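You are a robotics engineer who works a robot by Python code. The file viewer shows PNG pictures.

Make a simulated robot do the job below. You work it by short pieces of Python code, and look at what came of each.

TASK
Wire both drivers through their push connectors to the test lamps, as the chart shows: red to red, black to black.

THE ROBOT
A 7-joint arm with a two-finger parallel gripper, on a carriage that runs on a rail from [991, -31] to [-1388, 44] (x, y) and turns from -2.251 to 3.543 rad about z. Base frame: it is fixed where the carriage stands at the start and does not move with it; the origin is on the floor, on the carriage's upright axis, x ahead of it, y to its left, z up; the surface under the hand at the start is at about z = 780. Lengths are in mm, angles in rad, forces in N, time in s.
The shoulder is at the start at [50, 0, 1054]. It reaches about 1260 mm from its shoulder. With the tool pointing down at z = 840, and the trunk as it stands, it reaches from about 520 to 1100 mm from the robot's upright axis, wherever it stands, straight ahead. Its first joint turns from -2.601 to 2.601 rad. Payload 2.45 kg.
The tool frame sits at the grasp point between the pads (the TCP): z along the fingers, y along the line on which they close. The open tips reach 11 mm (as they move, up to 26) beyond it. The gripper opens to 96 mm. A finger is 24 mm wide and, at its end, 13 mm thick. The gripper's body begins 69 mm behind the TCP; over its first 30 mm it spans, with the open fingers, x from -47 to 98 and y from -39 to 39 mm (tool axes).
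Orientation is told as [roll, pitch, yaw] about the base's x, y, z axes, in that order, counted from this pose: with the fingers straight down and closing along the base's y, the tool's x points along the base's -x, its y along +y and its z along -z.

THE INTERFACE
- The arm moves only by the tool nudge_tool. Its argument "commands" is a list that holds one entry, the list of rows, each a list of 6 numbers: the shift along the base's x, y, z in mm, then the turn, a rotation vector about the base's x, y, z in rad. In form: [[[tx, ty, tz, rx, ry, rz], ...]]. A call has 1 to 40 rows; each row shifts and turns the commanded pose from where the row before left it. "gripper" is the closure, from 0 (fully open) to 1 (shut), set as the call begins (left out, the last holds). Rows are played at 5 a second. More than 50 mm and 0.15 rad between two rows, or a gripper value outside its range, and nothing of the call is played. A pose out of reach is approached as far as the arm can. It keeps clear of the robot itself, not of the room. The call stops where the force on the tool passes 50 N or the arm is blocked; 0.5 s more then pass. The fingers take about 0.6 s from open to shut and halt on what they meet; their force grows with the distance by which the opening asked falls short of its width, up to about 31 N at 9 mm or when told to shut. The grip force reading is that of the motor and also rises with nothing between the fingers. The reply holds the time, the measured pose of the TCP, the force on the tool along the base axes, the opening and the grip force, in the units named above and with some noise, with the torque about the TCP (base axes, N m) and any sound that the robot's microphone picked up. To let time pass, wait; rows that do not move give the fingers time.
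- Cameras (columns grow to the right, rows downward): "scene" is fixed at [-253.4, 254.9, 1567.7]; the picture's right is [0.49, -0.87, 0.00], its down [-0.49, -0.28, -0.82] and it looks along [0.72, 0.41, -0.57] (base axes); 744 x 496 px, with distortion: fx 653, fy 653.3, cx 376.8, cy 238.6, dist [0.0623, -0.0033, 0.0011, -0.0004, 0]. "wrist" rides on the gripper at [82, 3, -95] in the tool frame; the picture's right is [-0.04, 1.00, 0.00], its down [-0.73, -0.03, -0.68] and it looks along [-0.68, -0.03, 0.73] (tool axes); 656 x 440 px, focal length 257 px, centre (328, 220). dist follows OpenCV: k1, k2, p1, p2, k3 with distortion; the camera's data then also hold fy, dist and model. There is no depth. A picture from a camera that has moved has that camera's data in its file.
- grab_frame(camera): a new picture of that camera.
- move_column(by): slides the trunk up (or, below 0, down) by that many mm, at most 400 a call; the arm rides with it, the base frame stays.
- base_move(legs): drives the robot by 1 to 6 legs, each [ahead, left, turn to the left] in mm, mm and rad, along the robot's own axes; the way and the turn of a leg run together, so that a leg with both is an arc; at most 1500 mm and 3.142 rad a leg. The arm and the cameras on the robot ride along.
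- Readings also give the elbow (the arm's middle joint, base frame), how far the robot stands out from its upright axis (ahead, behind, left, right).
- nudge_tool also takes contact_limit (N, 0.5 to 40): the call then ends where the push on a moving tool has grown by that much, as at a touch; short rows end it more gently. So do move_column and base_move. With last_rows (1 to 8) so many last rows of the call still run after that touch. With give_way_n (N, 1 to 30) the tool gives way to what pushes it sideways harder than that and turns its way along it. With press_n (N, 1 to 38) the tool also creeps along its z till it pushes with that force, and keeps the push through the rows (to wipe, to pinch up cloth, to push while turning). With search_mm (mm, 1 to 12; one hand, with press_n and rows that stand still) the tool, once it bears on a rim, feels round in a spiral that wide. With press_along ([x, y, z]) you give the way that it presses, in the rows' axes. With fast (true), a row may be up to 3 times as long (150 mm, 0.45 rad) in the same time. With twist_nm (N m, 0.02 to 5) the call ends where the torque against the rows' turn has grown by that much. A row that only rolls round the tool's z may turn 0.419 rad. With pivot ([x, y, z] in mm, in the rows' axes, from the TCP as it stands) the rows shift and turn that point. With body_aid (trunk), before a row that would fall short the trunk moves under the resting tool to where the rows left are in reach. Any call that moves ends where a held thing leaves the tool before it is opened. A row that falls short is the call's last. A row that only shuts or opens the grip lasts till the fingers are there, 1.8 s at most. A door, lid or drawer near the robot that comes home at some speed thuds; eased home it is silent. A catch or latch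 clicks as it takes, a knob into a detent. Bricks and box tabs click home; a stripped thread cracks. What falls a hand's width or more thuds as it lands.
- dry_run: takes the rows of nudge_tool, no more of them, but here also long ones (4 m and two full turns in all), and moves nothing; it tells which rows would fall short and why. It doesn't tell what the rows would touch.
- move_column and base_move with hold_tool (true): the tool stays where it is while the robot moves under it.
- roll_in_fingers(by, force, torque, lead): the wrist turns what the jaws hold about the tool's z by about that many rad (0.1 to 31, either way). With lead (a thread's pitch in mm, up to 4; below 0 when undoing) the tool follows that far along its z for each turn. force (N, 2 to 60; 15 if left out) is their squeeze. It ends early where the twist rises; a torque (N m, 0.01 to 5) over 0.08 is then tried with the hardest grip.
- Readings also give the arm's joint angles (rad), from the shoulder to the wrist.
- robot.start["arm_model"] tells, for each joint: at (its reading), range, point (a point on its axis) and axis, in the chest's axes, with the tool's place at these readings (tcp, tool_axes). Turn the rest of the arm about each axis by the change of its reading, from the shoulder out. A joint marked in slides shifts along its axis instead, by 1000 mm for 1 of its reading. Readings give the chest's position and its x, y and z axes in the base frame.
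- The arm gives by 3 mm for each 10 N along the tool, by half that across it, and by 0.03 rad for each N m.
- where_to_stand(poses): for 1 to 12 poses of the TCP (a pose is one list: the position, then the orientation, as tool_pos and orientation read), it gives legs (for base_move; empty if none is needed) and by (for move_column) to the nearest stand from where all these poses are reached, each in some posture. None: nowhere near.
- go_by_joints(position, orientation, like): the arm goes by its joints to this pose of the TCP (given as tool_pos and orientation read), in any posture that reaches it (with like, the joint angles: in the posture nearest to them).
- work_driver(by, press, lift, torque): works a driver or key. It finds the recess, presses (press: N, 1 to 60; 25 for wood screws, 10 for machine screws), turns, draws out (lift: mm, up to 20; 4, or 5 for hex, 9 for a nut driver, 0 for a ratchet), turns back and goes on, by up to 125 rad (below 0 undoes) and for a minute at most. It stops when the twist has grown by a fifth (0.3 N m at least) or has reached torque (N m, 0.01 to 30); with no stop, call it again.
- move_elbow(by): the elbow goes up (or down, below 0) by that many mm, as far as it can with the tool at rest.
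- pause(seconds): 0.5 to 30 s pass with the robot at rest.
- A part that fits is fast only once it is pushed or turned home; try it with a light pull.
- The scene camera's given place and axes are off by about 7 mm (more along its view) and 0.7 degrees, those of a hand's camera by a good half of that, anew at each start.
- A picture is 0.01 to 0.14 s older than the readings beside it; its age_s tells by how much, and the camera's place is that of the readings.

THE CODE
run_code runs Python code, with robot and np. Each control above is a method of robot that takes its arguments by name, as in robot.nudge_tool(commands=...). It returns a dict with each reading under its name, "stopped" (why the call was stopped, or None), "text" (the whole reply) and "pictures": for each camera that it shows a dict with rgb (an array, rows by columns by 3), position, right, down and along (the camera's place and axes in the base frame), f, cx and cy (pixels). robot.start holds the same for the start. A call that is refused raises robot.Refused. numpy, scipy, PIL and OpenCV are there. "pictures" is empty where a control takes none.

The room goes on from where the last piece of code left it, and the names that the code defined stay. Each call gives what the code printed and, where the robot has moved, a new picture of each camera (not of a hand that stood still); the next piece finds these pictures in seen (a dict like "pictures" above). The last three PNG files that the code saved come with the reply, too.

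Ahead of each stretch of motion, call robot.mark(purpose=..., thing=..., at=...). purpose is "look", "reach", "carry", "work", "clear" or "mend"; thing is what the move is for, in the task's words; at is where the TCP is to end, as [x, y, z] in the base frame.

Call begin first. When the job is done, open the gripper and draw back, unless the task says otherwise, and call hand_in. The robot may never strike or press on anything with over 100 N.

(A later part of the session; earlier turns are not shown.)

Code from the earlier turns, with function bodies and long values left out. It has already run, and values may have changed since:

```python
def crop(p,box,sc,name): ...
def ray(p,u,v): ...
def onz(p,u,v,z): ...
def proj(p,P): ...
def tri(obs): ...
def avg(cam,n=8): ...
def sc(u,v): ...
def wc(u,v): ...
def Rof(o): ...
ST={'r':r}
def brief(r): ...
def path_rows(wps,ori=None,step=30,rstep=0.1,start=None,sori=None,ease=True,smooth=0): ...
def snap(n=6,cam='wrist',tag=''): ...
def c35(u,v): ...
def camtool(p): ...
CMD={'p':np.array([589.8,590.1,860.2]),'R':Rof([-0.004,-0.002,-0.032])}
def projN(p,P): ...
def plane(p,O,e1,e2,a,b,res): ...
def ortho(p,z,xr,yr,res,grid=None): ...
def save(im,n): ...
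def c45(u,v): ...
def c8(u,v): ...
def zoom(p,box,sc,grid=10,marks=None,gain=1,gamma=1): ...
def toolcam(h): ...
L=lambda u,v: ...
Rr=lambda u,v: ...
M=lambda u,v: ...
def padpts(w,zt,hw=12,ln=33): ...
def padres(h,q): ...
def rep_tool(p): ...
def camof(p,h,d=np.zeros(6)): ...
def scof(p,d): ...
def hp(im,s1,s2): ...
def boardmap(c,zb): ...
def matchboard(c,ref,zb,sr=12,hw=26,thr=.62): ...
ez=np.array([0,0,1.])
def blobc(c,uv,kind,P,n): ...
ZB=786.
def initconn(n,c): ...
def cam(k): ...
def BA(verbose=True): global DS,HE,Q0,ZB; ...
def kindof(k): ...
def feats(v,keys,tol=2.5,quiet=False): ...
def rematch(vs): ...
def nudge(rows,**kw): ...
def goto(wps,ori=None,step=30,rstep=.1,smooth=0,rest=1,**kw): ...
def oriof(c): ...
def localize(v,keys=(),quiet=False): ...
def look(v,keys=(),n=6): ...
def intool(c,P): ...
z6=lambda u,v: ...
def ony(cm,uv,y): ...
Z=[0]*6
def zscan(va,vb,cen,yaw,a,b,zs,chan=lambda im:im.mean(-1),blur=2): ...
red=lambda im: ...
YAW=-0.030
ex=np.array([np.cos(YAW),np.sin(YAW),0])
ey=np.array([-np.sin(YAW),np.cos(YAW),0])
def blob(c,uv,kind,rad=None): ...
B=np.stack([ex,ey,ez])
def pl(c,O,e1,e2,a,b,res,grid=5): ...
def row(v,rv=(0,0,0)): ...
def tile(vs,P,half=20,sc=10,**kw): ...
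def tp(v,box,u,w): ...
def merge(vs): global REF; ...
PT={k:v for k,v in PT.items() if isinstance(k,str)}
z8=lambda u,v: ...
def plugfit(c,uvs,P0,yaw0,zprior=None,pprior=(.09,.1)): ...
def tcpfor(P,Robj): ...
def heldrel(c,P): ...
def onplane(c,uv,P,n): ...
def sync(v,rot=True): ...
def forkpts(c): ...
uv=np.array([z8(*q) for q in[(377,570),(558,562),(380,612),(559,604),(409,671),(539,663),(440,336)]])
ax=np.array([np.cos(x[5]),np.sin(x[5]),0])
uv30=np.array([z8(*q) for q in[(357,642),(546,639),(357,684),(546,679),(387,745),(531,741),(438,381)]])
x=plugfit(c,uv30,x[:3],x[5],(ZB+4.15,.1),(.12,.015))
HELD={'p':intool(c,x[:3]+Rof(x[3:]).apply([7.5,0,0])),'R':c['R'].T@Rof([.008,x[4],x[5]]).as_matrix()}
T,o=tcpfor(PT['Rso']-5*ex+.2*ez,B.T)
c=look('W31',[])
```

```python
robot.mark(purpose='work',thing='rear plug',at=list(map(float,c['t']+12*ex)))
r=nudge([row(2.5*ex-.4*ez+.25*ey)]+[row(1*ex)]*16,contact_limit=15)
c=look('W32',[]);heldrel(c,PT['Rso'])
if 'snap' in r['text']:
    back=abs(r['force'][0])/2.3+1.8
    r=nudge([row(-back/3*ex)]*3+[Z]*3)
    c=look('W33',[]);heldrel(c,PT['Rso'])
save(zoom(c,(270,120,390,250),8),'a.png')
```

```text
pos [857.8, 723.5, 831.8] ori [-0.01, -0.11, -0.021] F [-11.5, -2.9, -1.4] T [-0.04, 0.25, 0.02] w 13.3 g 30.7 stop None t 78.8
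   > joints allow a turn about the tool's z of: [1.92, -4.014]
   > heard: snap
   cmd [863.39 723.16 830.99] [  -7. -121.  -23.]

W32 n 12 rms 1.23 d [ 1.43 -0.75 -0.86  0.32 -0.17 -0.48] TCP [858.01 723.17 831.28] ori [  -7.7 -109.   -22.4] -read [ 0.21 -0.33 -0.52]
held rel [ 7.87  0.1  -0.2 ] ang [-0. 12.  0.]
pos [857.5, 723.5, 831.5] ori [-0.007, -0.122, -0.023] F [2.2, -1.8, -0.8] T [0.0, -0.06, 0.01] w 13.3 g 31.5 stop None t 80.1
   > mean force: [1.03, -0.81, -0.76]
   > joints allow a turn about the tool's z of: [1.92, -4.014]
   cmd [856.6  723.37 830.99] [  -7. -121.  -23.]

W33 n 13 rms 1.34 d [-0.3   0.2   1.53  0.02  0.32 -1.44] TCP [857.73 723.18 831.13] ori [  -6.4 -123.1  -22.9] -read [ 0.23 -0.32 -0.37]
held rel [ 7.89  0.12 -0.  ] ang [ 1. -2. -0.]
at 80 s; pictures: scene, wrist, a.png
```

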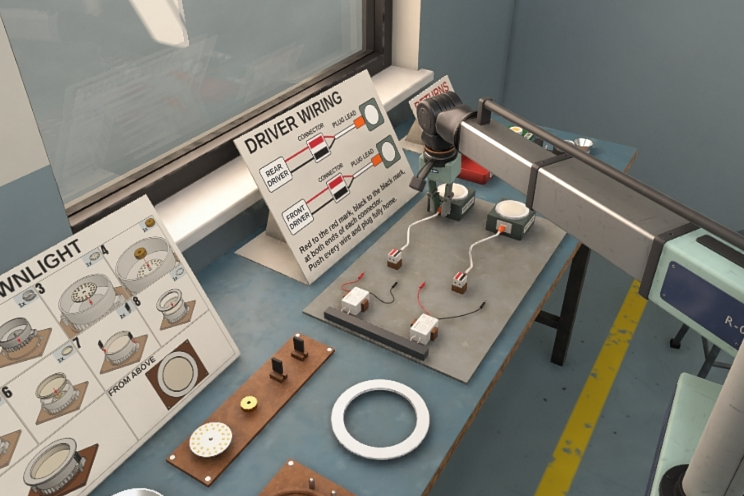

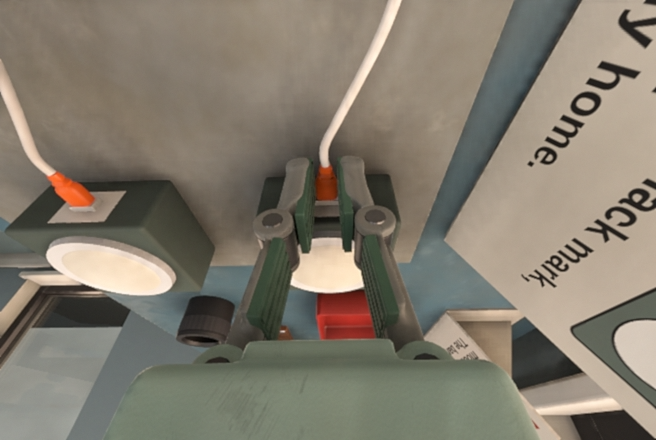

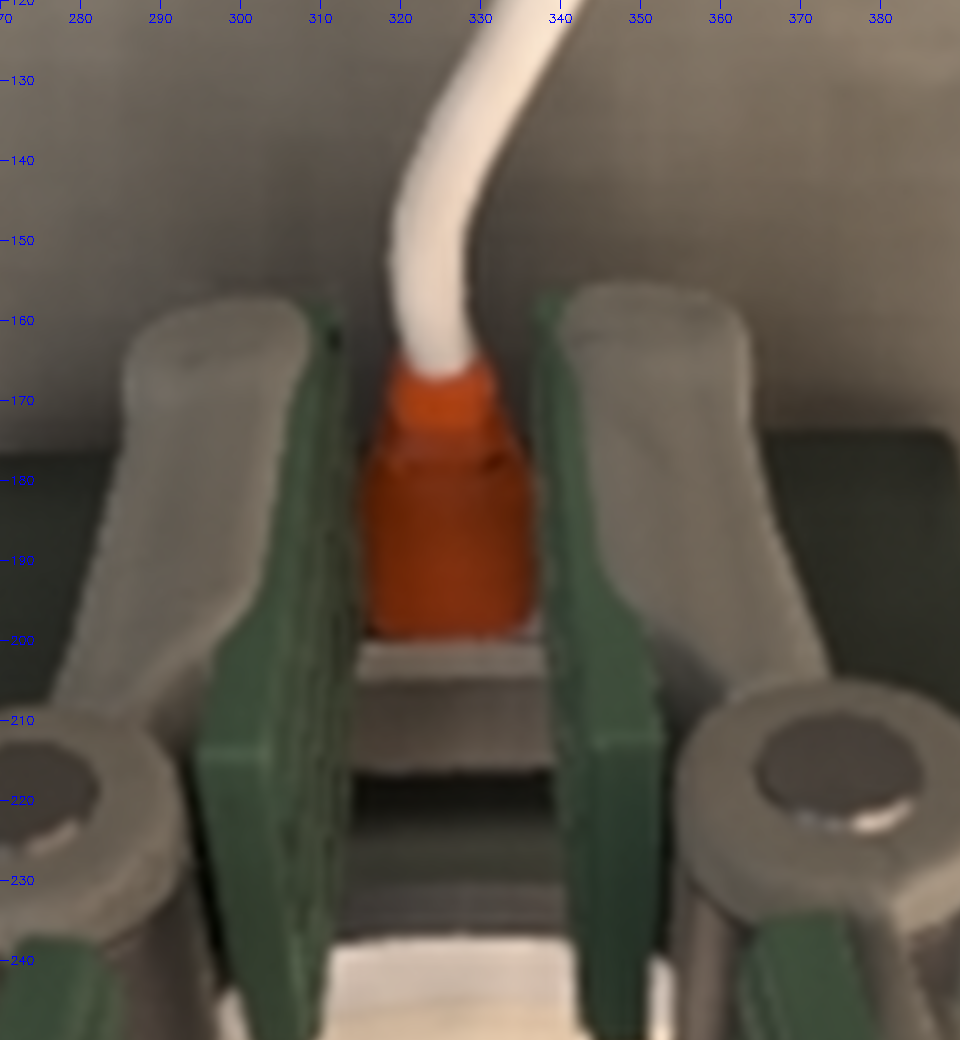

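```python
r=nudge([row(-1.8*ex)]+[Z]*3)
c=look('W34',[]);heldrel(c,PT['Rso'])
save(np.vstack([ortho(cam('W3'),ZB+2.3,(575,665),(760,780),.08,5),ortho(cam('W5'),ZB+2.3,(575,665),(690,710),.08,5),ortho(cam('W11'),ZB+2.3,(575,665),(642,662),.08,5),ortho(cam('W11'),ZB+2.3,(575,665),(523,543),.08,5)]),'b.png')
for P in ([638,706,827],[634,566,827]):
    d=robot.dry_run(commands=[[row([0,0,40]),row(np.array(P)-CMD['p']-[0,0,40],(Rof([.8,0,YAW])*CMD['R'].inv()).as_rotvec())]]);print(d['text'])
```

```text
pos [857.4, 723.5, 831.4] ori [-0.009, -0.128, -0.022] F [5.7, -1.8, 0.1] T [-0.03, -0.13, -0.01] w 13.3 g 30.9 stop None t 81.0
   > mean force: [5.7, -1.66, -0.22]
   > joints allow a turn about the tool's z of: [1.92, -4.014]
   cmd [854.8  723.42 830.99] [  -7. -121.  -23.]

W34 n 10 rms 1.11 d [-0.38  0.36 -0.15  0.93  0.22 -1.96] TCP [857.61 723.15 831.07] ori [  -7.1 -126.5  -25. ] -read [ 0.21 -0.35 -0.33]
held rel [7.85 0.02 0.01] ang [ 0. -6. -2.]
every row is in reach
every row is in reach
at 81 s; pictures: scene, wrist, b.png
```

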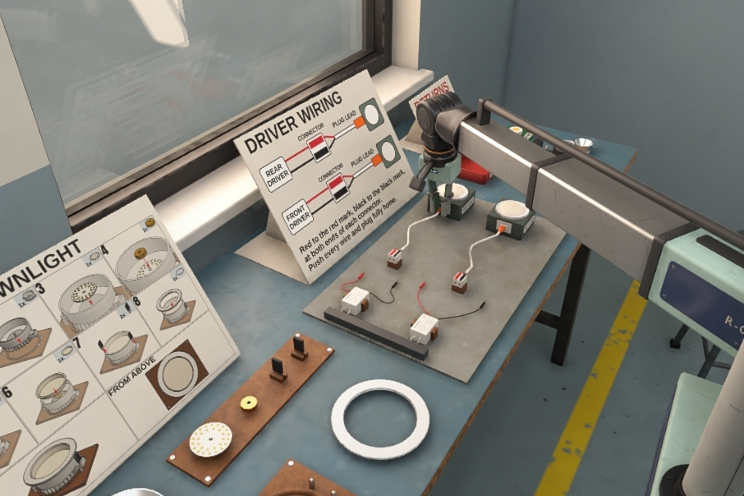

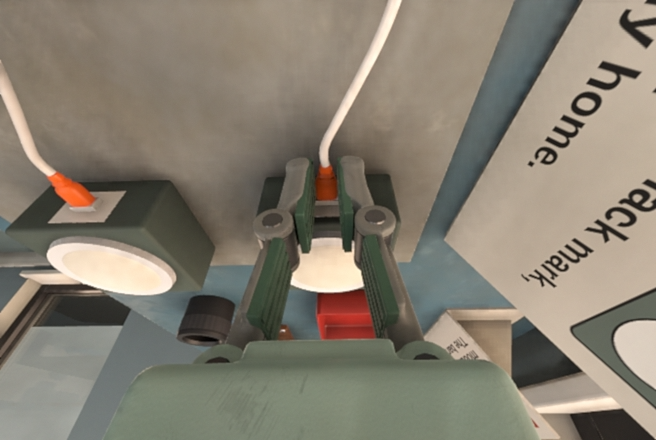

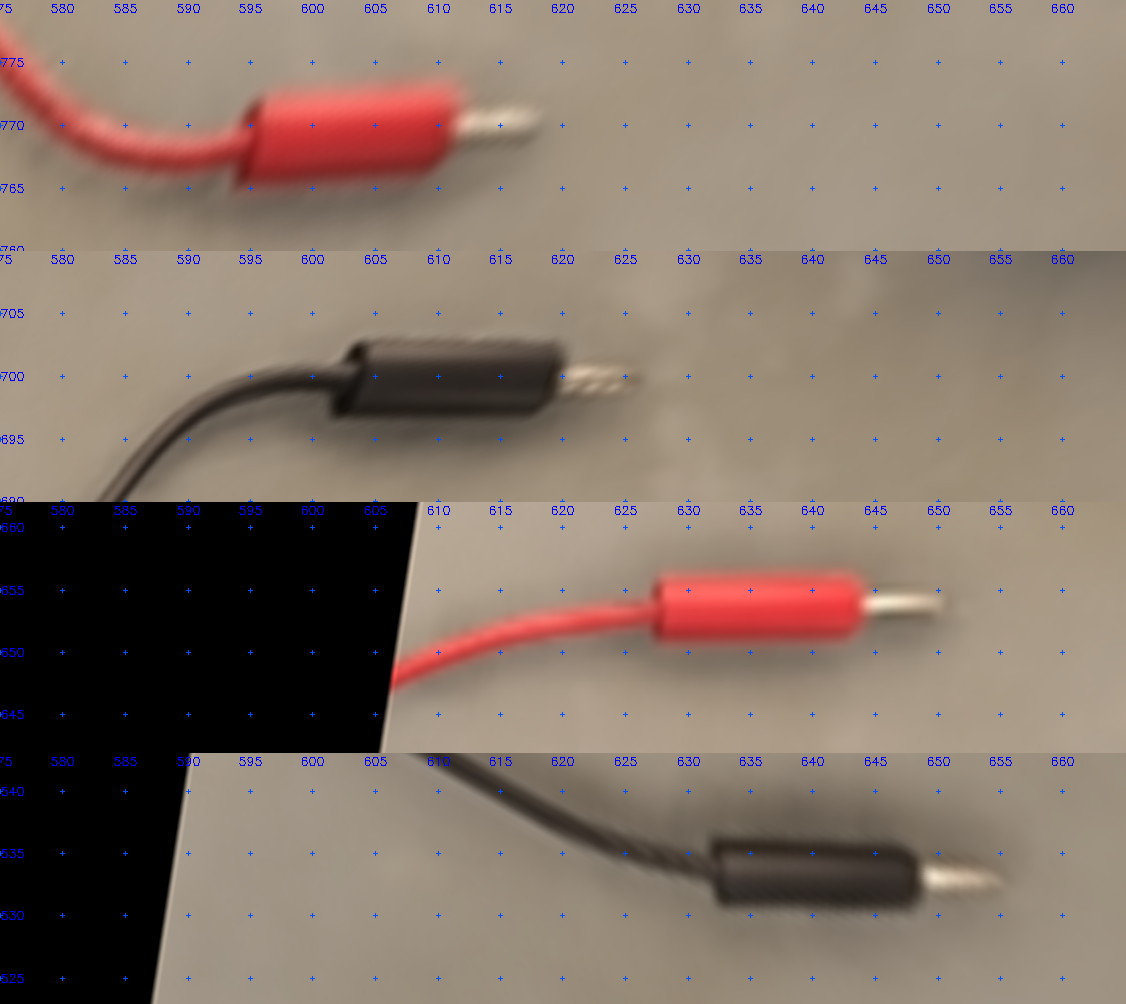

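```python
robot.mark(purpose='clear',thing='rear plug',at=[852,724,860])
r=nudge([row(2*ex),Z],gripper=.78)
CMD['p']=np.array([857.2,723.2,831.0])
robot.mark(purpose='reach',thing='rear driver red wire',at=[597.1,768.9,812.8])
r=goto([[851,724,868],[760,740,875],[600,769,866],[597.1,768.9,822]],[0,0,.072],step=28,smooth=2,rest=2)
c=look('W35',['Rsr','Rhr','Rhb','Fhr','Fhb'])
save(zoom(c,(270,120,390,250),8),'a.png')
save(ortho(c,ZB+2.3,(575,635),(755,785),.06,5),'b.png')
```

```text
pos [855.9, 724.3, 830.7] ori [-0.005, -0.116, -0.02] F [-0.7, -0.5, 0.4] T [0.0, 0.01, 0.02] w 21.3 g 0.2 stop None t 81.9
   > joints allow a turn about the tool's z of: [1.92, -4.014]
   cmd [856.8  723.36 830.99] [  -7. -121.  -23.]
pos [597.3, 771.0, 823.5] ori [0.001, 0.002, 0.069] F [0.4, 0.3, -1.5] T [0.02, -0.02, 0.01] w 21.3 g 0.0 stop None t 85.1
   > mean force: [0.08, -0.01, -0.47]
   > joints allow a turn about the tool's z of: [1.745, -4.189]
   cmd [597.1 768.9 822. ] [ 0.  0. 72.]
W35 Rsr [-3.81 12.68] 2236.1 False | W35 Rhr [0.56 5.54] 43.7 False | W35 Rhb [11.69 -0.67] 514.2 False | W35 Fhr [0.03 0.17] 6.0 True | W35 Fhb [0.07 0.1 ] 6.2 True | 
W35 n 121 rms 0.72 d [-1.   -0.27  0.36  0.2  -0.05  0.71] TCP [597.3  770.59 823.76] ori [ 1.8  1.  67.5] -read [ 0.   -0.41  0.26]
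at 85 s; pictures: scene, wrist, a.png, b.png
```

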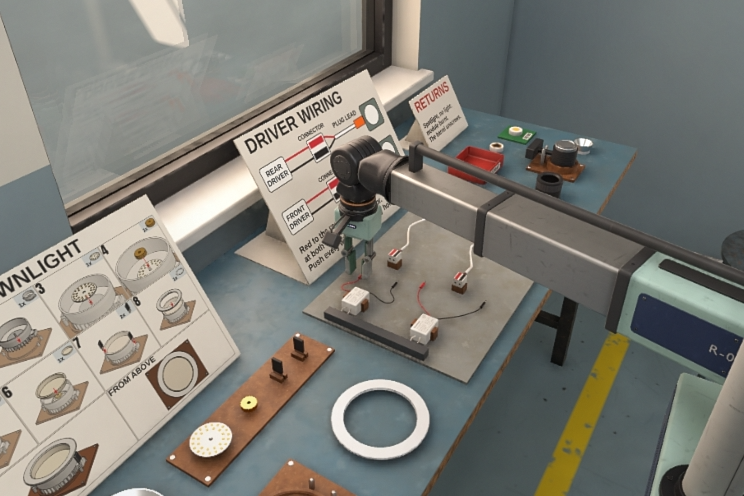

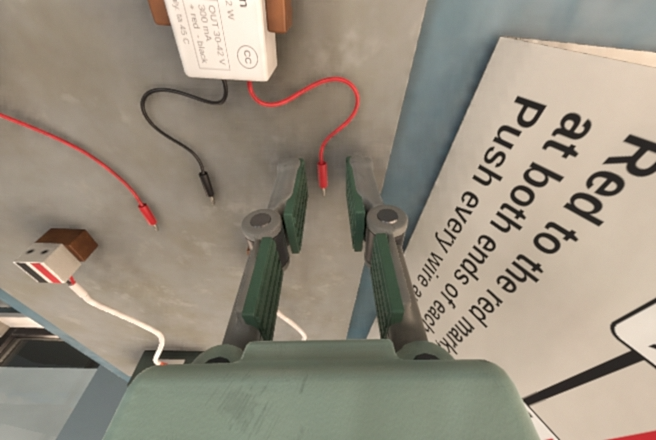

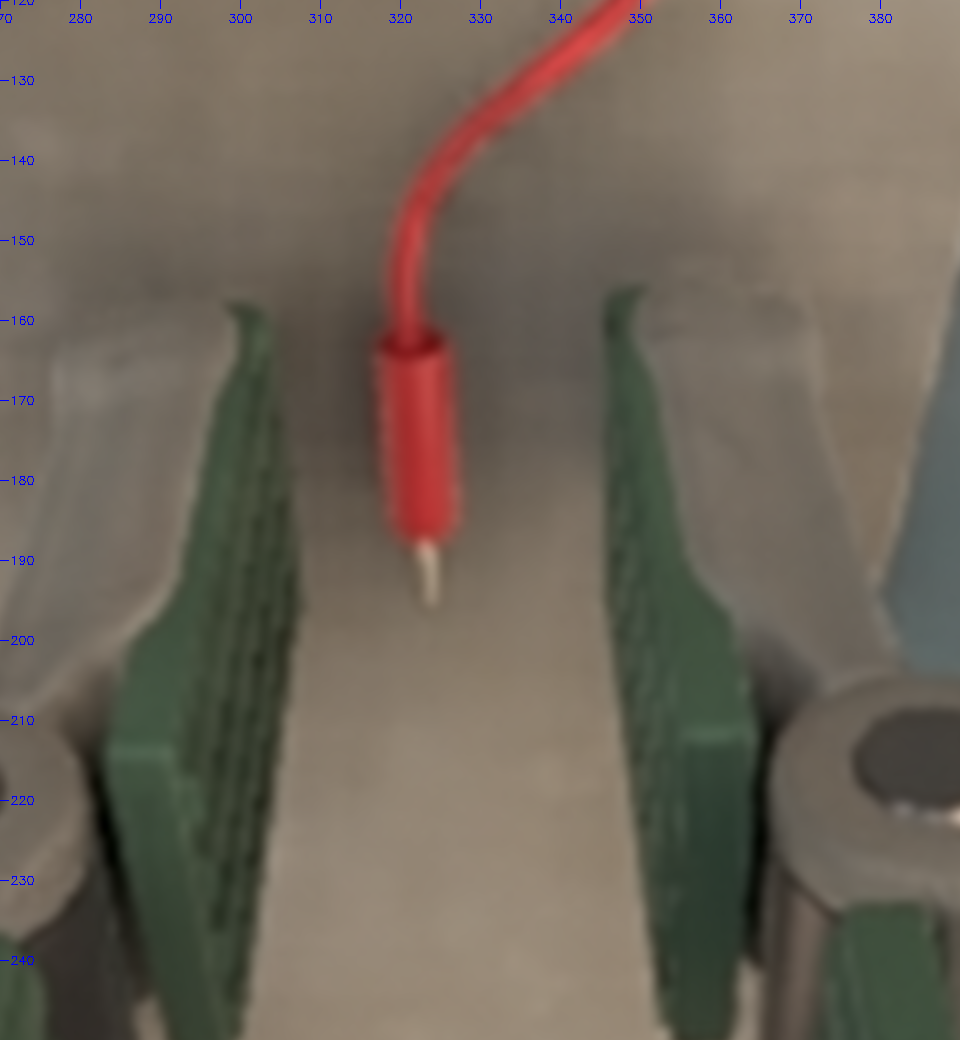

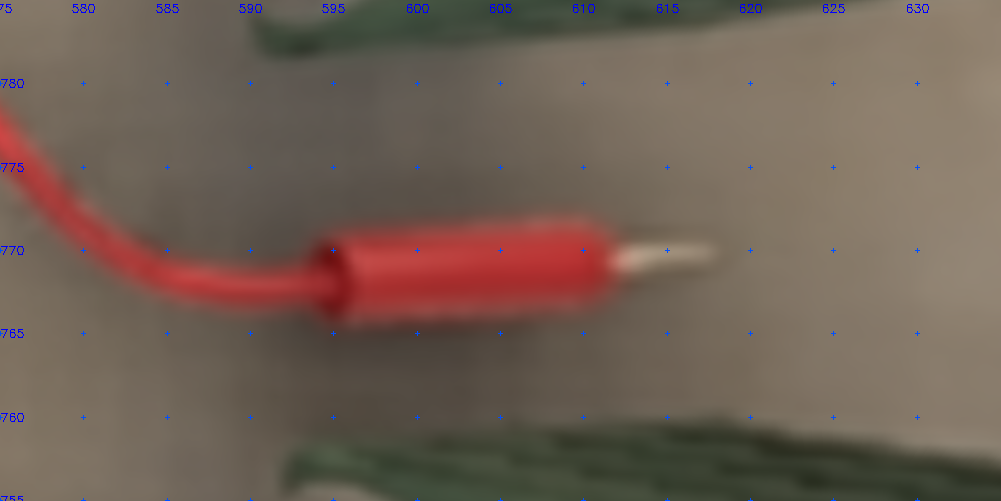

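```python
tipw=np.array([617.7,769.9,ZB+2.6]);ax=np.array([np.cos(.072),np.sin(.072),0])
T=tipw-21.3*ax;T[2]=812.9
sync('W35',False)
r=goto([T+[0,0,5],T],step=4,smooth=1,rest=2)
c=look('W36',['Fhr','Fhb']);print(intool(c,tipw))
```

```text
pos [596.6, 768.7, 811.2] ori [0.003, 0.002, 0.069] F [-0.3, -1.0, 0.2] T [-0.02, 0.02, 0.02] w 21.3 g 0.1 stop None t 86.5
   > mean force: [0.05, -0.1, -0.14]
   > joints allow a turn about the tool's z of: [1.745, -4.189]
   cmd [596.46 768.37 812.9 ] [ 0.  0. 72.]
W36 Fhr [-0.11  0.19] 5.9 True | 
W36 n 105 rms 0.72 d [-0.65 -0.24 -0.93  0.78  0.56 -1.14] TCP [596.57 767.89 812.7 ] ori [ 2.7  1.3 67.3] -read [-0.03 -0.81  1.5 ]
[-21.25   0.52  24.37]
at 86 s; pictures: scene, wrist
```

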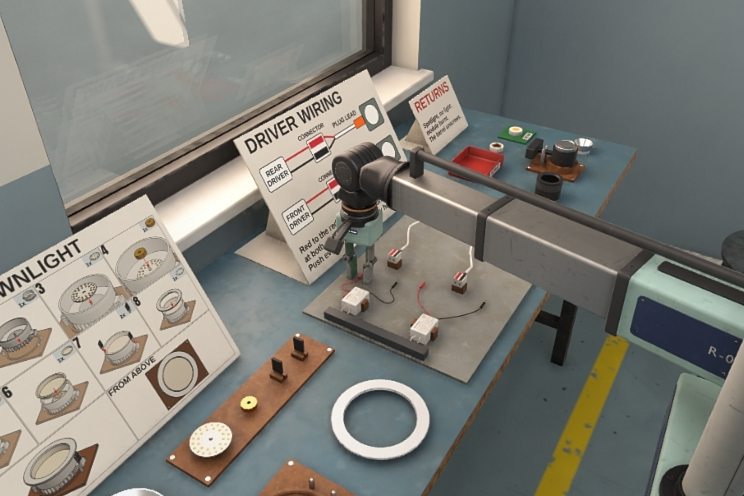

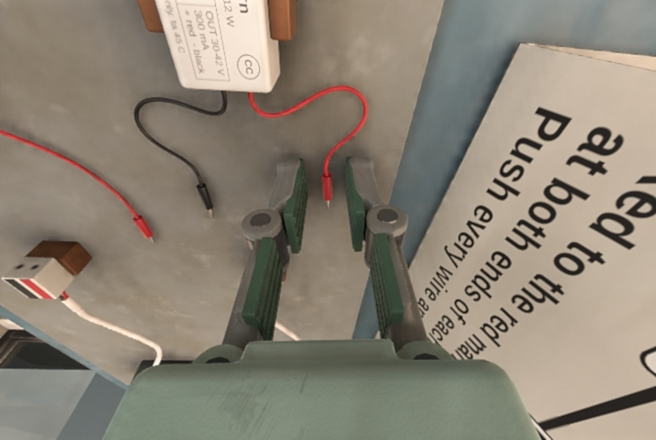

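```python
r=nudge([Z]*3,gripper=1)
c=look('W37',['Fhr','Fhb']);print(intool(c,tipw))
def tv(vs,name='a.png',box=(305,155,350,245),sc=9,**kw): save(np.hstack([zoom(cam(v),box,sc,**kw) for v in vs]),name)
tv(['W36','W37'],gain=1.4)
```

```text
pos [596.6, 768.7, 811.2] ori [0.003, 0.002, 0.069] F [1.6, 1.9, 0.3] T [0.03, 0.02, 0.0] w 4.9 g 29.5 stop None t 87.4
   > mean force: [-0.06, 0.37, 0.0]
   > joints allow a turn about the tool's z of: [1.745, -4.189]
   cmd [596.46 768.37 812.9 ] [ 0.  0. 72.]
W37 Fhr [-0.08  0.24] 6.2 True | 
W37 n 103 rms 0.73 d [-0.67 -0.01 -1.1   0.83  0.67 -1.1 ] TCP [596.65 768.02 812.52] ori [ 2.8  1.5 67.4] -read [ 0.05 -0.68  1.32]
[-21.17   0.4   24.19]
at 87 s; pictures: scene, wrist, a.png
```

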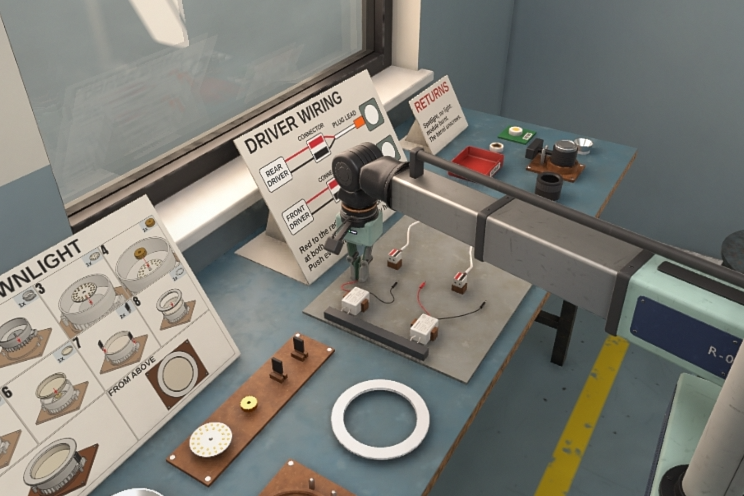

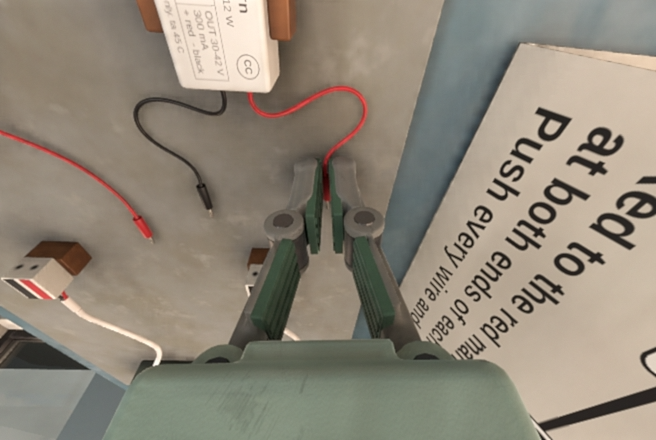

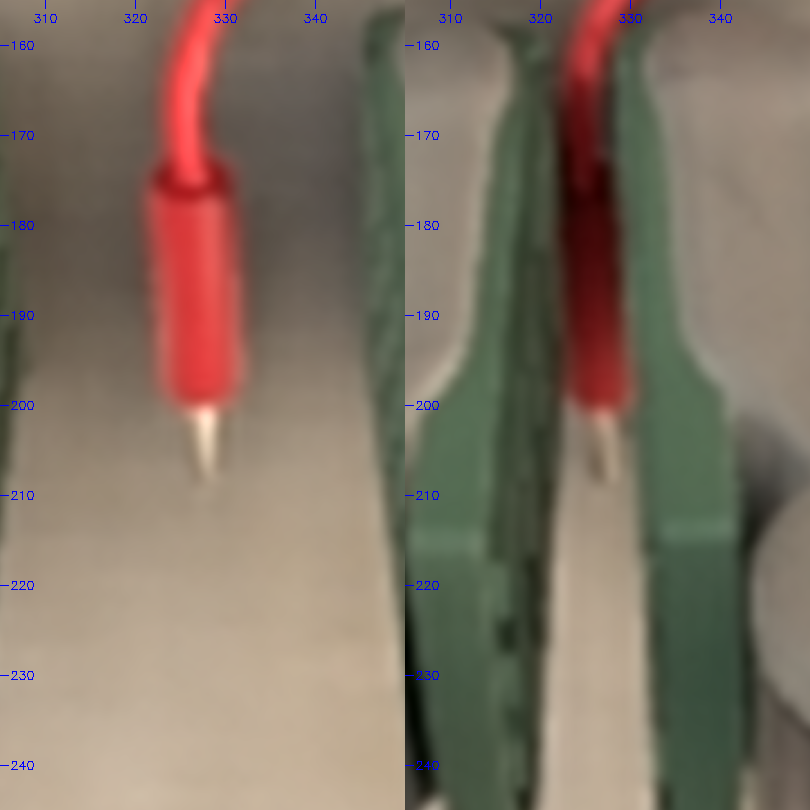

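```python
def holdwire(c,uv,h=2.6,dyaw=0):
    p=intool(c,onz(c,*uv,ZB+h));print('tip in tool',p)
    HELD.update(p=p,R=c['R'].T@Rof([0,0,oriof(c)[2]+dyaw]).as_matrix())
holdwire(c,(327.2,208.8))
H=PT['Rhr'].copy();T,o=tcpfor(H-5*ex-.2*ez,B.T);print(T,o)
robot.mark(purpose='carry',thing='rear driver red wire',at=list(map(float,T)))
r=goto([CMD['p']+[2,-3,18],T-12*ex+1*ez,T],o,step=9,smooth=2,rest=2)
c=look('W38',['Fhr','Fhb']);heldrel(c,H)
tv(['W37','W38'],gain=1.3,marks=[projN(c,H),projN(c,c['t']+c['R']@HELD['p'])])
```

```text
tip in tool [-21.57  -0.13  24.19]
[627.09 734.51 833.78] [ 0.    0.   -0.03]
pos [625.7, 733.7, 832.8] ori [0.006, 0.004, -0.029] F [0.2, -0.2, 0.4] T [0.01, -0.02, -0.03] w 4.9 g 29.2 stop None t 89.5
   > mean force: [0.13, -0.1, 0.27]
   > joints allow a turn about the tool's z of: [1.571, -4.189]
   cmd [627.09 734.51 833.78] [  3.   1. -30.]
W38 Fhr [0.05 0.02] 6.4 True | W38 Fhb [0.03 0.  ] 6.4 True | 
W38 n 112 rms 0.75 d [ 1.02 -0.55  0.16 -0.28 -0.96 -0.4 ] TCP [625.39 733.66 832.47] ori [  5.1   2.4 -29.5] -read [-0.31 -0.04 -0.33]
held rel [-6.7  -0.83 -1.53] ang [2. 1. 1.]
at 90 s; pictures: scene, wrist, a.png
```

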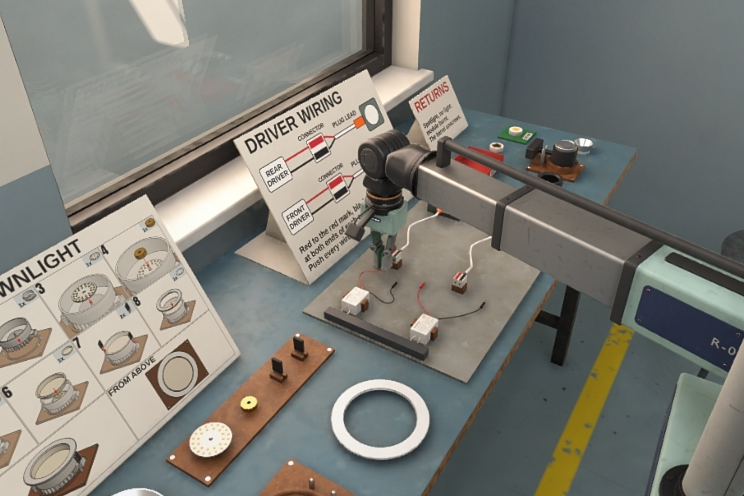

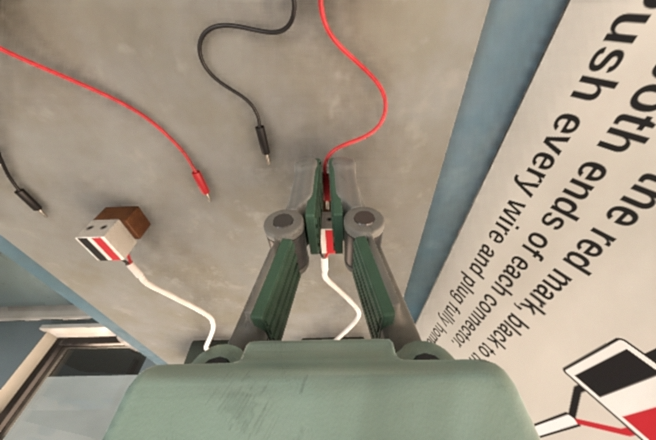

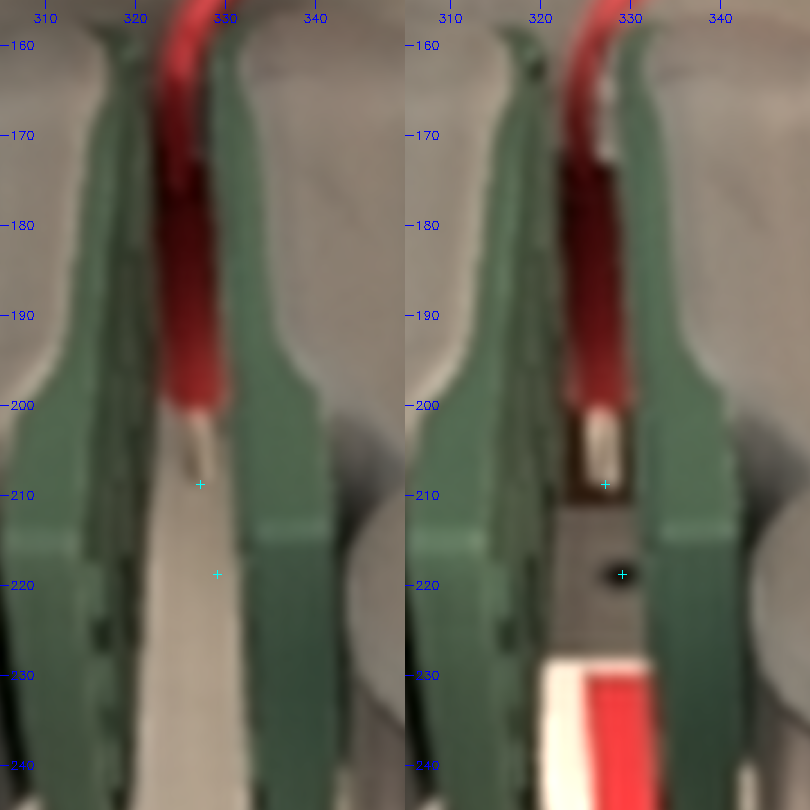

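```python
NV=[39]
def lk(keys=()):
    v='W%d'%NV[0];NV[0]+=1;return v,look(v,keys)
def insert(c,H,keys,zoff=-.3,lim=14):
    e,a=heldrel(c,H);vs=[]
    robot.mark(purpose='work',thing=THING,at=list(map(float,c['t']+B.T@([7.4,0,zoff]-e))))
    if np.hypot(e[1],e[2]-zoff)>.45:
        d=B.T@(np.array([-2.5,0,zoff])-e)
        nudge([row(d/2)]*2+[Z]);v,c=lk(keys);vs.append(v);e,a=heldrel(c,H)
        if np.hypot(e[1],e[2]-zoff)>.8: return c,vs
    n=int(round(-e[0]+7.4+5))
    nudge([row(B.T@[1,-.7*e[1],.7*(zoff-e[2])])]+[row(ex)]*(n-1),contact_limit=lim)
    v,c=lk(keys);vs.append(v);heldrel(c,H)
    return c,vs
THING='rear driver red wire'
c,vs=insert(c,H,['Fhr','Fhb'])
tv(['W38']+vs,gain=1.3)
```

```text
held rel [-6.7  -0.83 -1.53] ang [2. 1. 1.]
pos [629.5, 734.2, 832.4] ori [0.006, 0.004, -0.03] F [-0.3, 0.0, 0.3] T [-0.01, 0.0, 0.02] w 4.9 g 29.0 stop None t 90.4
   > joints allow a turn about the tool's z of: [1.571, -4.189]
   cmd [631.31 735.21 835.02] [  3.   1. -30.]
W39 Fhr [0.11 0.03] 6.5 True | W39 Fhb [ 0.17 -0.01] 6.6 True | 
W39 n 101 rms 0.7 d [-0.39 -1.2  -0.24  0.39  0.39 -1.49] TCP [629.81 733.97 833.39] ori [  4.3   2.4 -30.7] -read [ 0.31 -0.23  0.99]
held rel [-2.29 -0.44 -0.62] ang [ 2.  1. -1.]
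pos [639.5, 734.3, 833.9] ori [0.003, 0.012, -0.029] F [-10.8, -2.1, 2.2] T [-0.03, 0.22, -0.05] w 4.9 g 29.2 stop None t 93.6
   > joints allow a turn about the tool's z of: [1.745, -4.189]
   > heard: snap
   cmd [646.31 735.07 835.24] [  3.   1. -30.]
W40 Fhr [-0.08  0.09] 6.8 True | W40 Fhb [ 0.07 -0.01] 6.7 True | 
W40 n 103 rms 0.78 d [ 0.57  0.5  -1.26 -0.23 -1.23 -1.72] TCP [641.   733.98 833.72] ori [  3.9  11.1 -28.9] -read [ 1.5  -0.32 -0.18]
held rel [ 8.69 -0.06 -0.46] ang [ 1. 10.  1.]
at 94 s; pictures: scene, wrist, a.png
```

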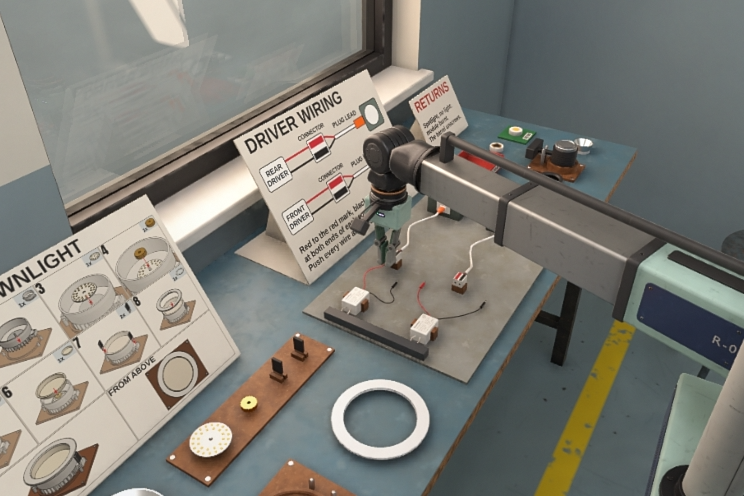

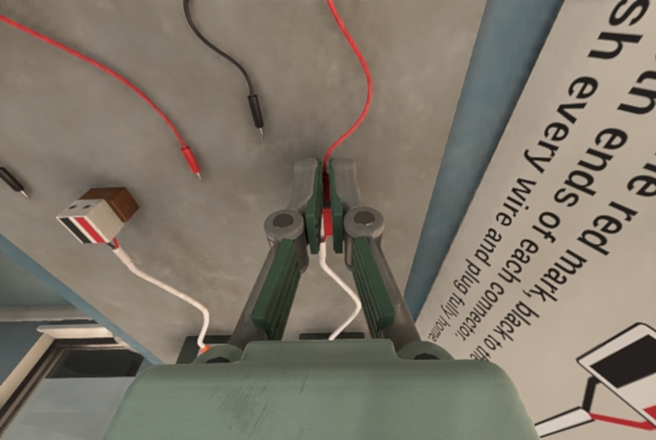

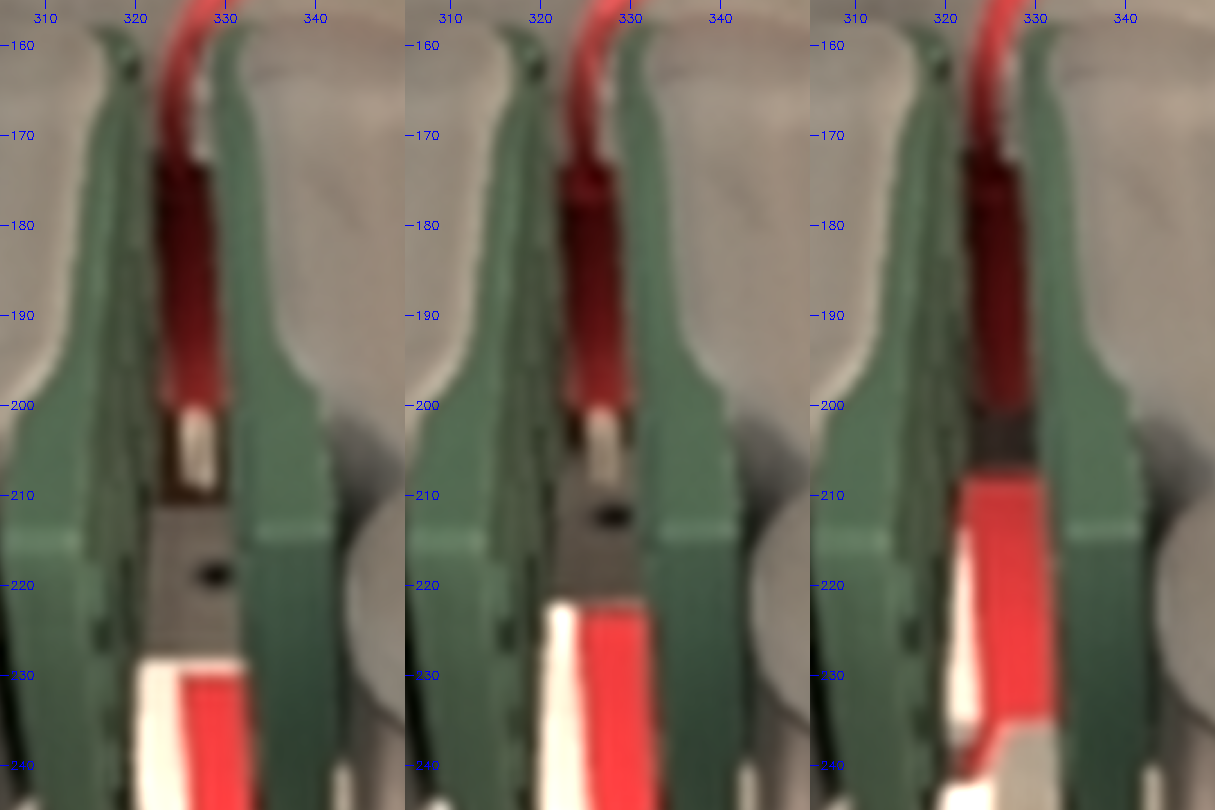

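```python
def pull(H,keys):
    back=abs(ST['r']['force'][0])/2.2+2.2
    nudge([row(-back/3*ex)]*3+[Z]*3);v,c=lk(keys);heldrel(c,H);return v,c
v,c=pull(H,['Fhr','Fhb'])
save(np.vstack([ortho(cam(k),ZB+2.6,(575,635),(690,710),.06,5) for k in('W36','W5',v)]),'b.png')
```

```text
pos [639.0, 734.4, 833.7] ori [0.003, -0.001, -0.03] F [1.9, -1.2, -1.0] T [0.0, -0.04, -0.04] w 4.9 g 28.9 stop None t 94.9
   > mean force: [0.64, -1.15, -0.61]
   > joints allow a turn about the tool's z of: [1.571, -4.189]
   cmd [639.21 735.28 835.24] [  3.   1. -30.]
W41 Fhr [ 0.05 -0.03] 6.9 True | W41 Fhb [ 0.13 -0.07] 7.0 True | 
W41 n 101 rms 0.7 d [ 0.02 -0.86 -0.54 -1.04 -1.15 -1.59] TCP [640.55 733.98 833.59] ori [  4.2  -0.5 -31.3] -read [ 1.55 -0.42 -0.11]
held rel [ 8.51 -0.12 -0.35] ang [ 1. -2. -1.]
at 95 s; pictures: scene, wrist, b.png
```

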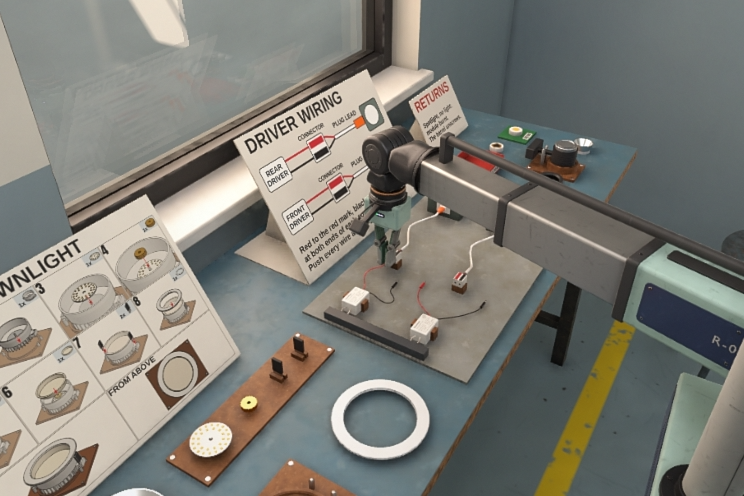

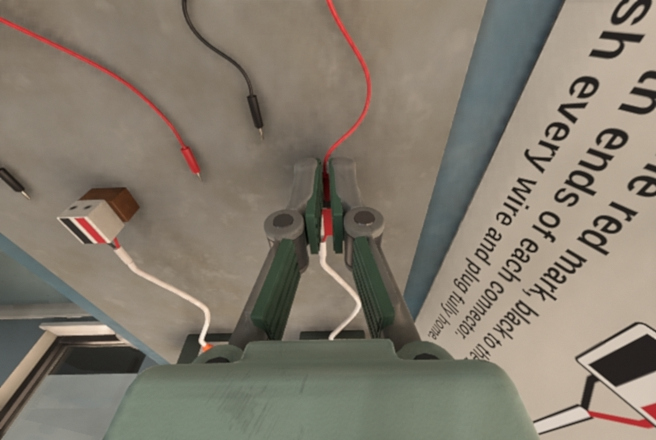

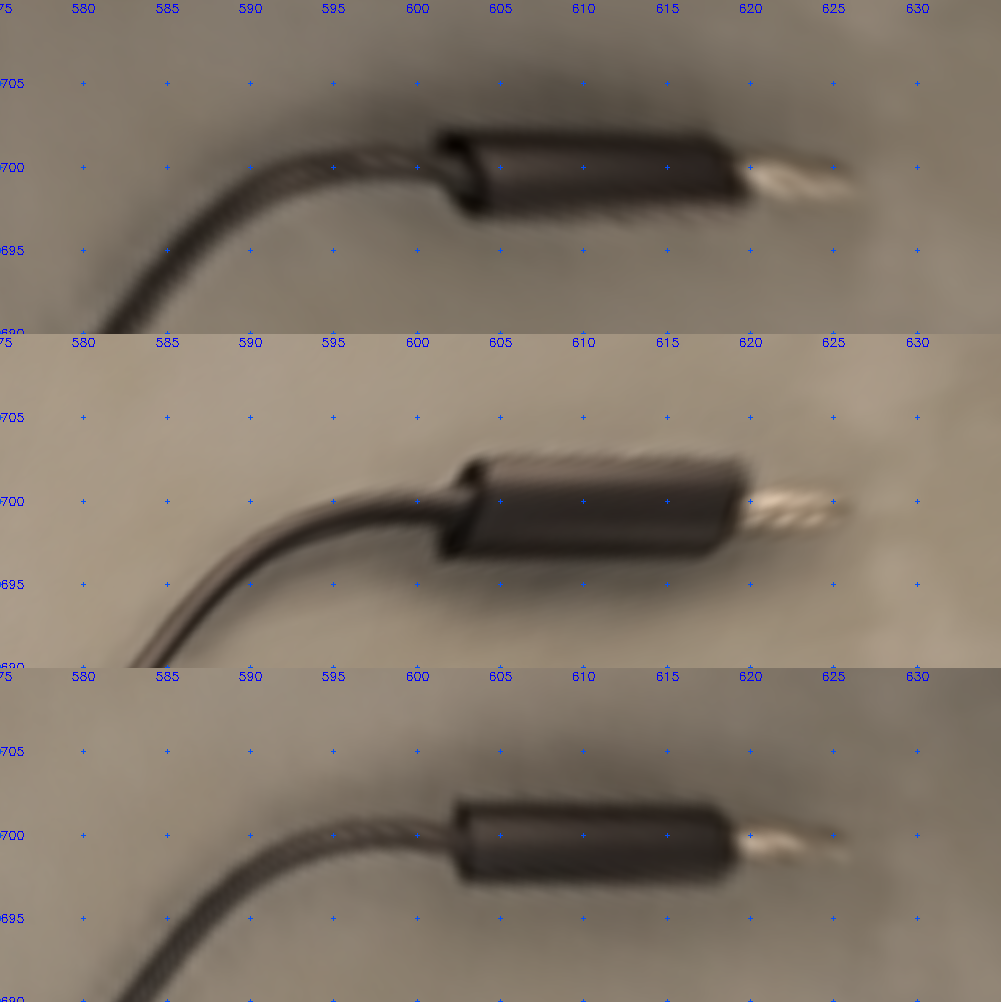

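```python
r=nudge([row(-1.6*ex)]+[Z]*3);v,c=lk(['Fhr','Fhb']);e,a=heldrel(c,H)
if e[0]>7.8 and r['force'][0]>1.5:
    robot.mark(purpose='clear',thing=THING,at=[638,734,850])
    r=nudge([row(1.8*ex),Z],gripper=.8)
    CMD['p']=np.array([639.3,734.3,834.0])
    THING='rear driver black wire'
    tipw=np.array([625.9,699.4,ZB+2.6]);yw=-.012;ax=np.array([np.cos(yw),np.sin(yw),0]);T=tipw-22.3*ax;T[2]=812.9
    robot.mark(purpose='reach',thing=THING,at=list(map(float,T)))
    r=goto([[637,734.3,856],T+[2,0,42],T+[0,0,9]],[0,0,yw],step=16,smooth=2,rest=2)
    v,c=lk(['Fhr','Fhb']);print(intool(c,tipw))
    save(zoom(c,(270,120,450,280),6),'a.png')
```

```text
pos [640.9, 734.7, 833.9] ori [0.003, -0.004, -0.033] F [5.4, -2.4, -0.5] T [-0.07, -0.15, -0.02] w 4.9 g 28.9 stop None t 95.8
   > mean force: [4.87, -2.17, -0.44]
   > joints allow a turn about the tool's z of: [1.571, -4.189]
   cmd [637.61 735.33 835.24] [  3.   1. -30.]
W42 Fhr [-0.05  0.09] 6.6 True | W42 Fhb [-0.    0.02] 6.9 True | 
W42 n 99 rms 0.75 d [ 0.54  0.83 -0.76  0.36 -0.81 -0.79] TCP [639.74 734.01 833.52] ori [  3.4  -4.2 -32.2] -read [-1.16 -0.69 -0.38]
held rel [ 7.79 -0.15 -0.34] ang [ 1. -6. -2.]
at 96 s; pictures: scene, wrist
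```

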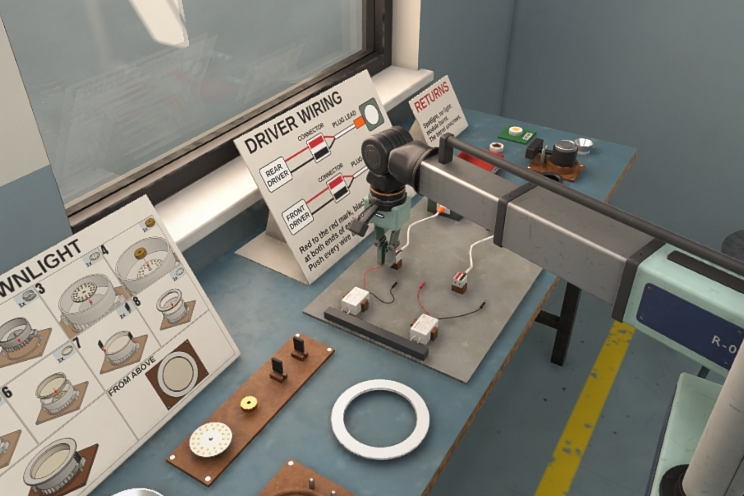

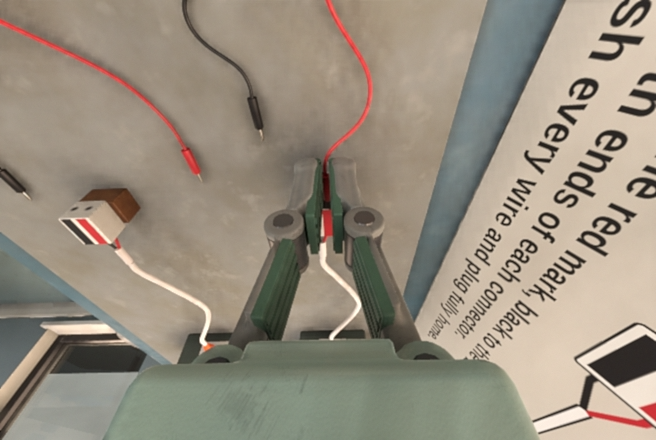

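```python
r=nudge([row(-1.2*ex)]+[Z]*3);v,c=lk(['Fhr','Fhb']);e,a=heldrel(c,H)
tv(['W40','W41','W42',v],box=(312,160,342,245),sc=10,gain=1.6,gamma=.7)
```

```text
pos [638.8, 735.2, 833.1] ori [0.003, -0.004, -0.033] F [4.4, -2.8, -0.4] T [-0.06, -0.09, 0.0] w 4.9 g 29.1 stop None t 96.8
   > mean force: [4.56, -2.27, -0.06]
   > joints allow a turn about the tool's z of: [1.571, -4.189]
   cmd [636.41 735.37 835.24] [  3.   1. -30.]
W43 Fhr [0.04 0.08] 6.7 True | W43 Fhb [ 0.25 -0.06] 6.8 True | 
W43 n 106 rms 0.81 d [ 0.91 -0.03  0.91 -1.95 -1.42 -2.23] TCP [638.8  734.1  833.47] ori [  2.9  -3.7 -32.8] -read [ 0.   -1.1   0.37]
held rel [ 6.84 -0.12 -0.4 ] ang [ 0. -5. -3.]
at 97 s; pictures: scene, wrist, a.png
```

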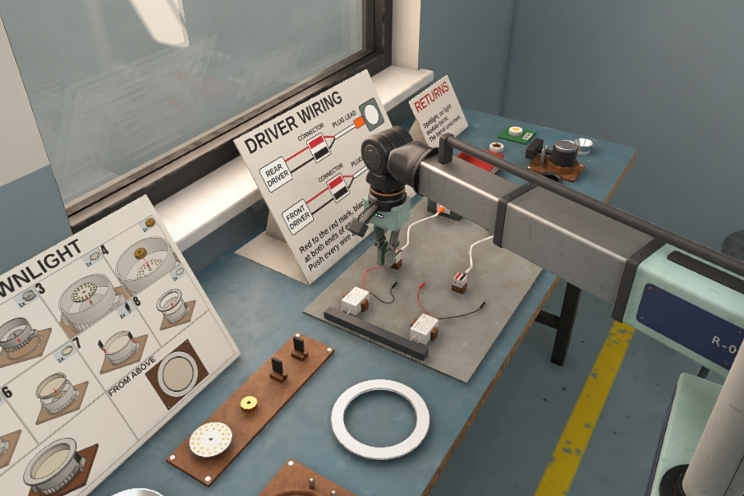

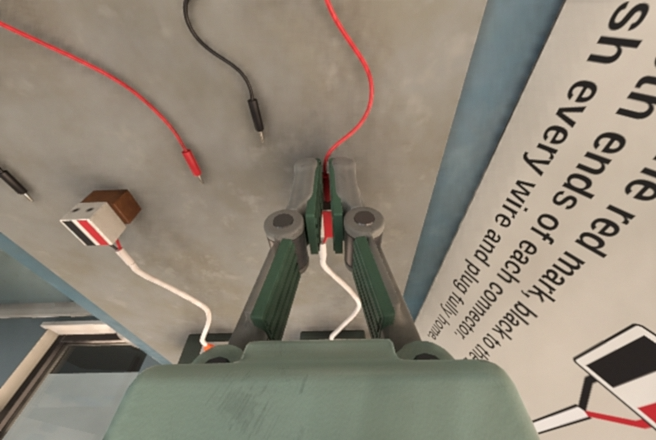

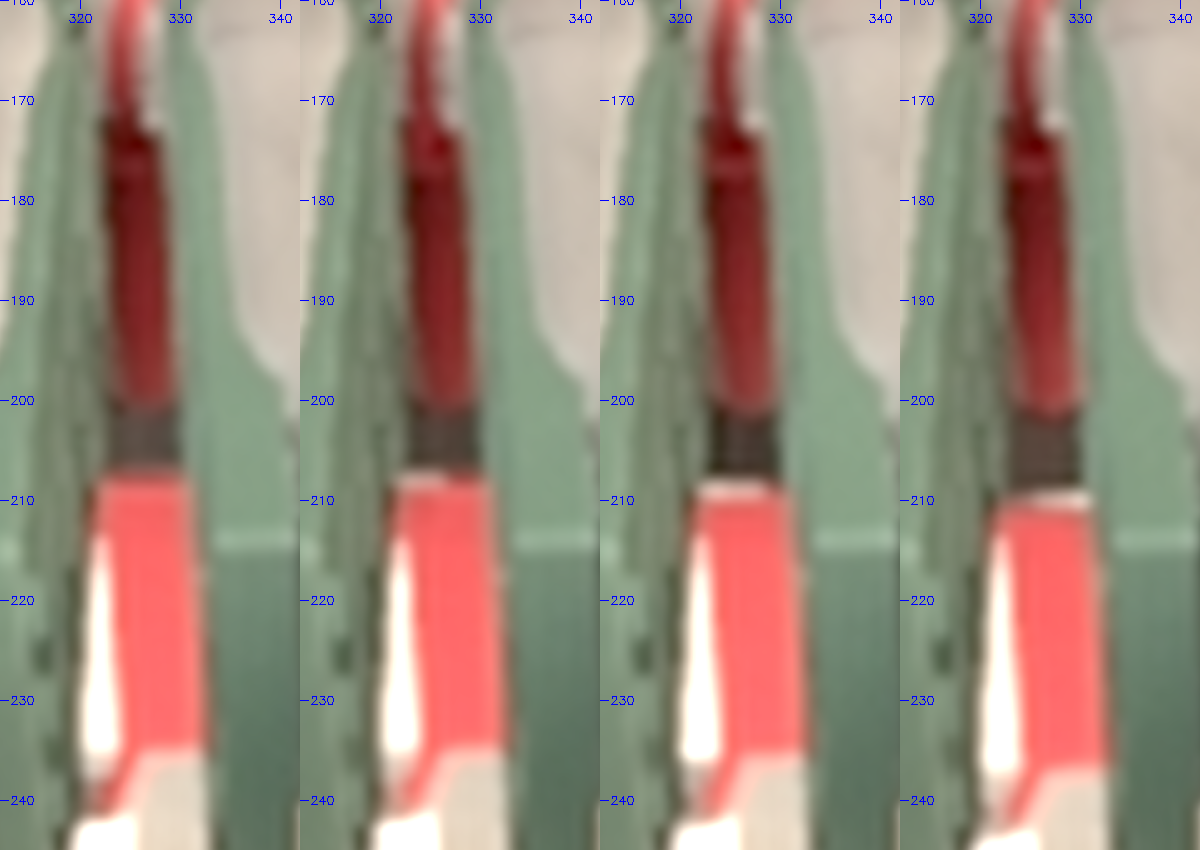

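```python
robot.mark(purpose='mend',thing=THING,at=[641,734,833.7])
r=nudge([row(1*ex-.15*ey-.15*ez)]*4+[row(ex)]*9,contact_limit=25)
v,c=lk(['Fhr','Fhb']);e,a=heldrel(c,H)
tv(['W40','W43',v],box=(312,160,342,245),sc=10,gain=1.6,gamma=.7)
```

```text
pos [641.2, 735.4, 833.3] ori [0.004, 0.018, -0.027] F [-13.3, -1.2, 1.3] T [-0.1, 0.27, -0.04] w 4.9 g 29.5 stop None t 99.6
   > joints allow a turn about the tool's z of: [1.745, -4.189]
   cmd [649.38 734.38 834.64] [  3.   1. -30.]
W44 Fhr [0.12 0.09] 6.9 True | W44 Fhb [0.16 0.05] 6.9 True | 
W44 n 102 rms 0.79 d [-0.07 -0.03 -0.11 -0.42 -2.42 -2.01] TCP [641.27 733.96 833.85] ori [  4.5  15.  -27.8] -read [ 0.07 -1.44  0.55]
held rel [ 8.86 -0.04 -0.42] ang [ 2. 14.  2.]
at 100 s; pictures: scene, wrist, a.png
```

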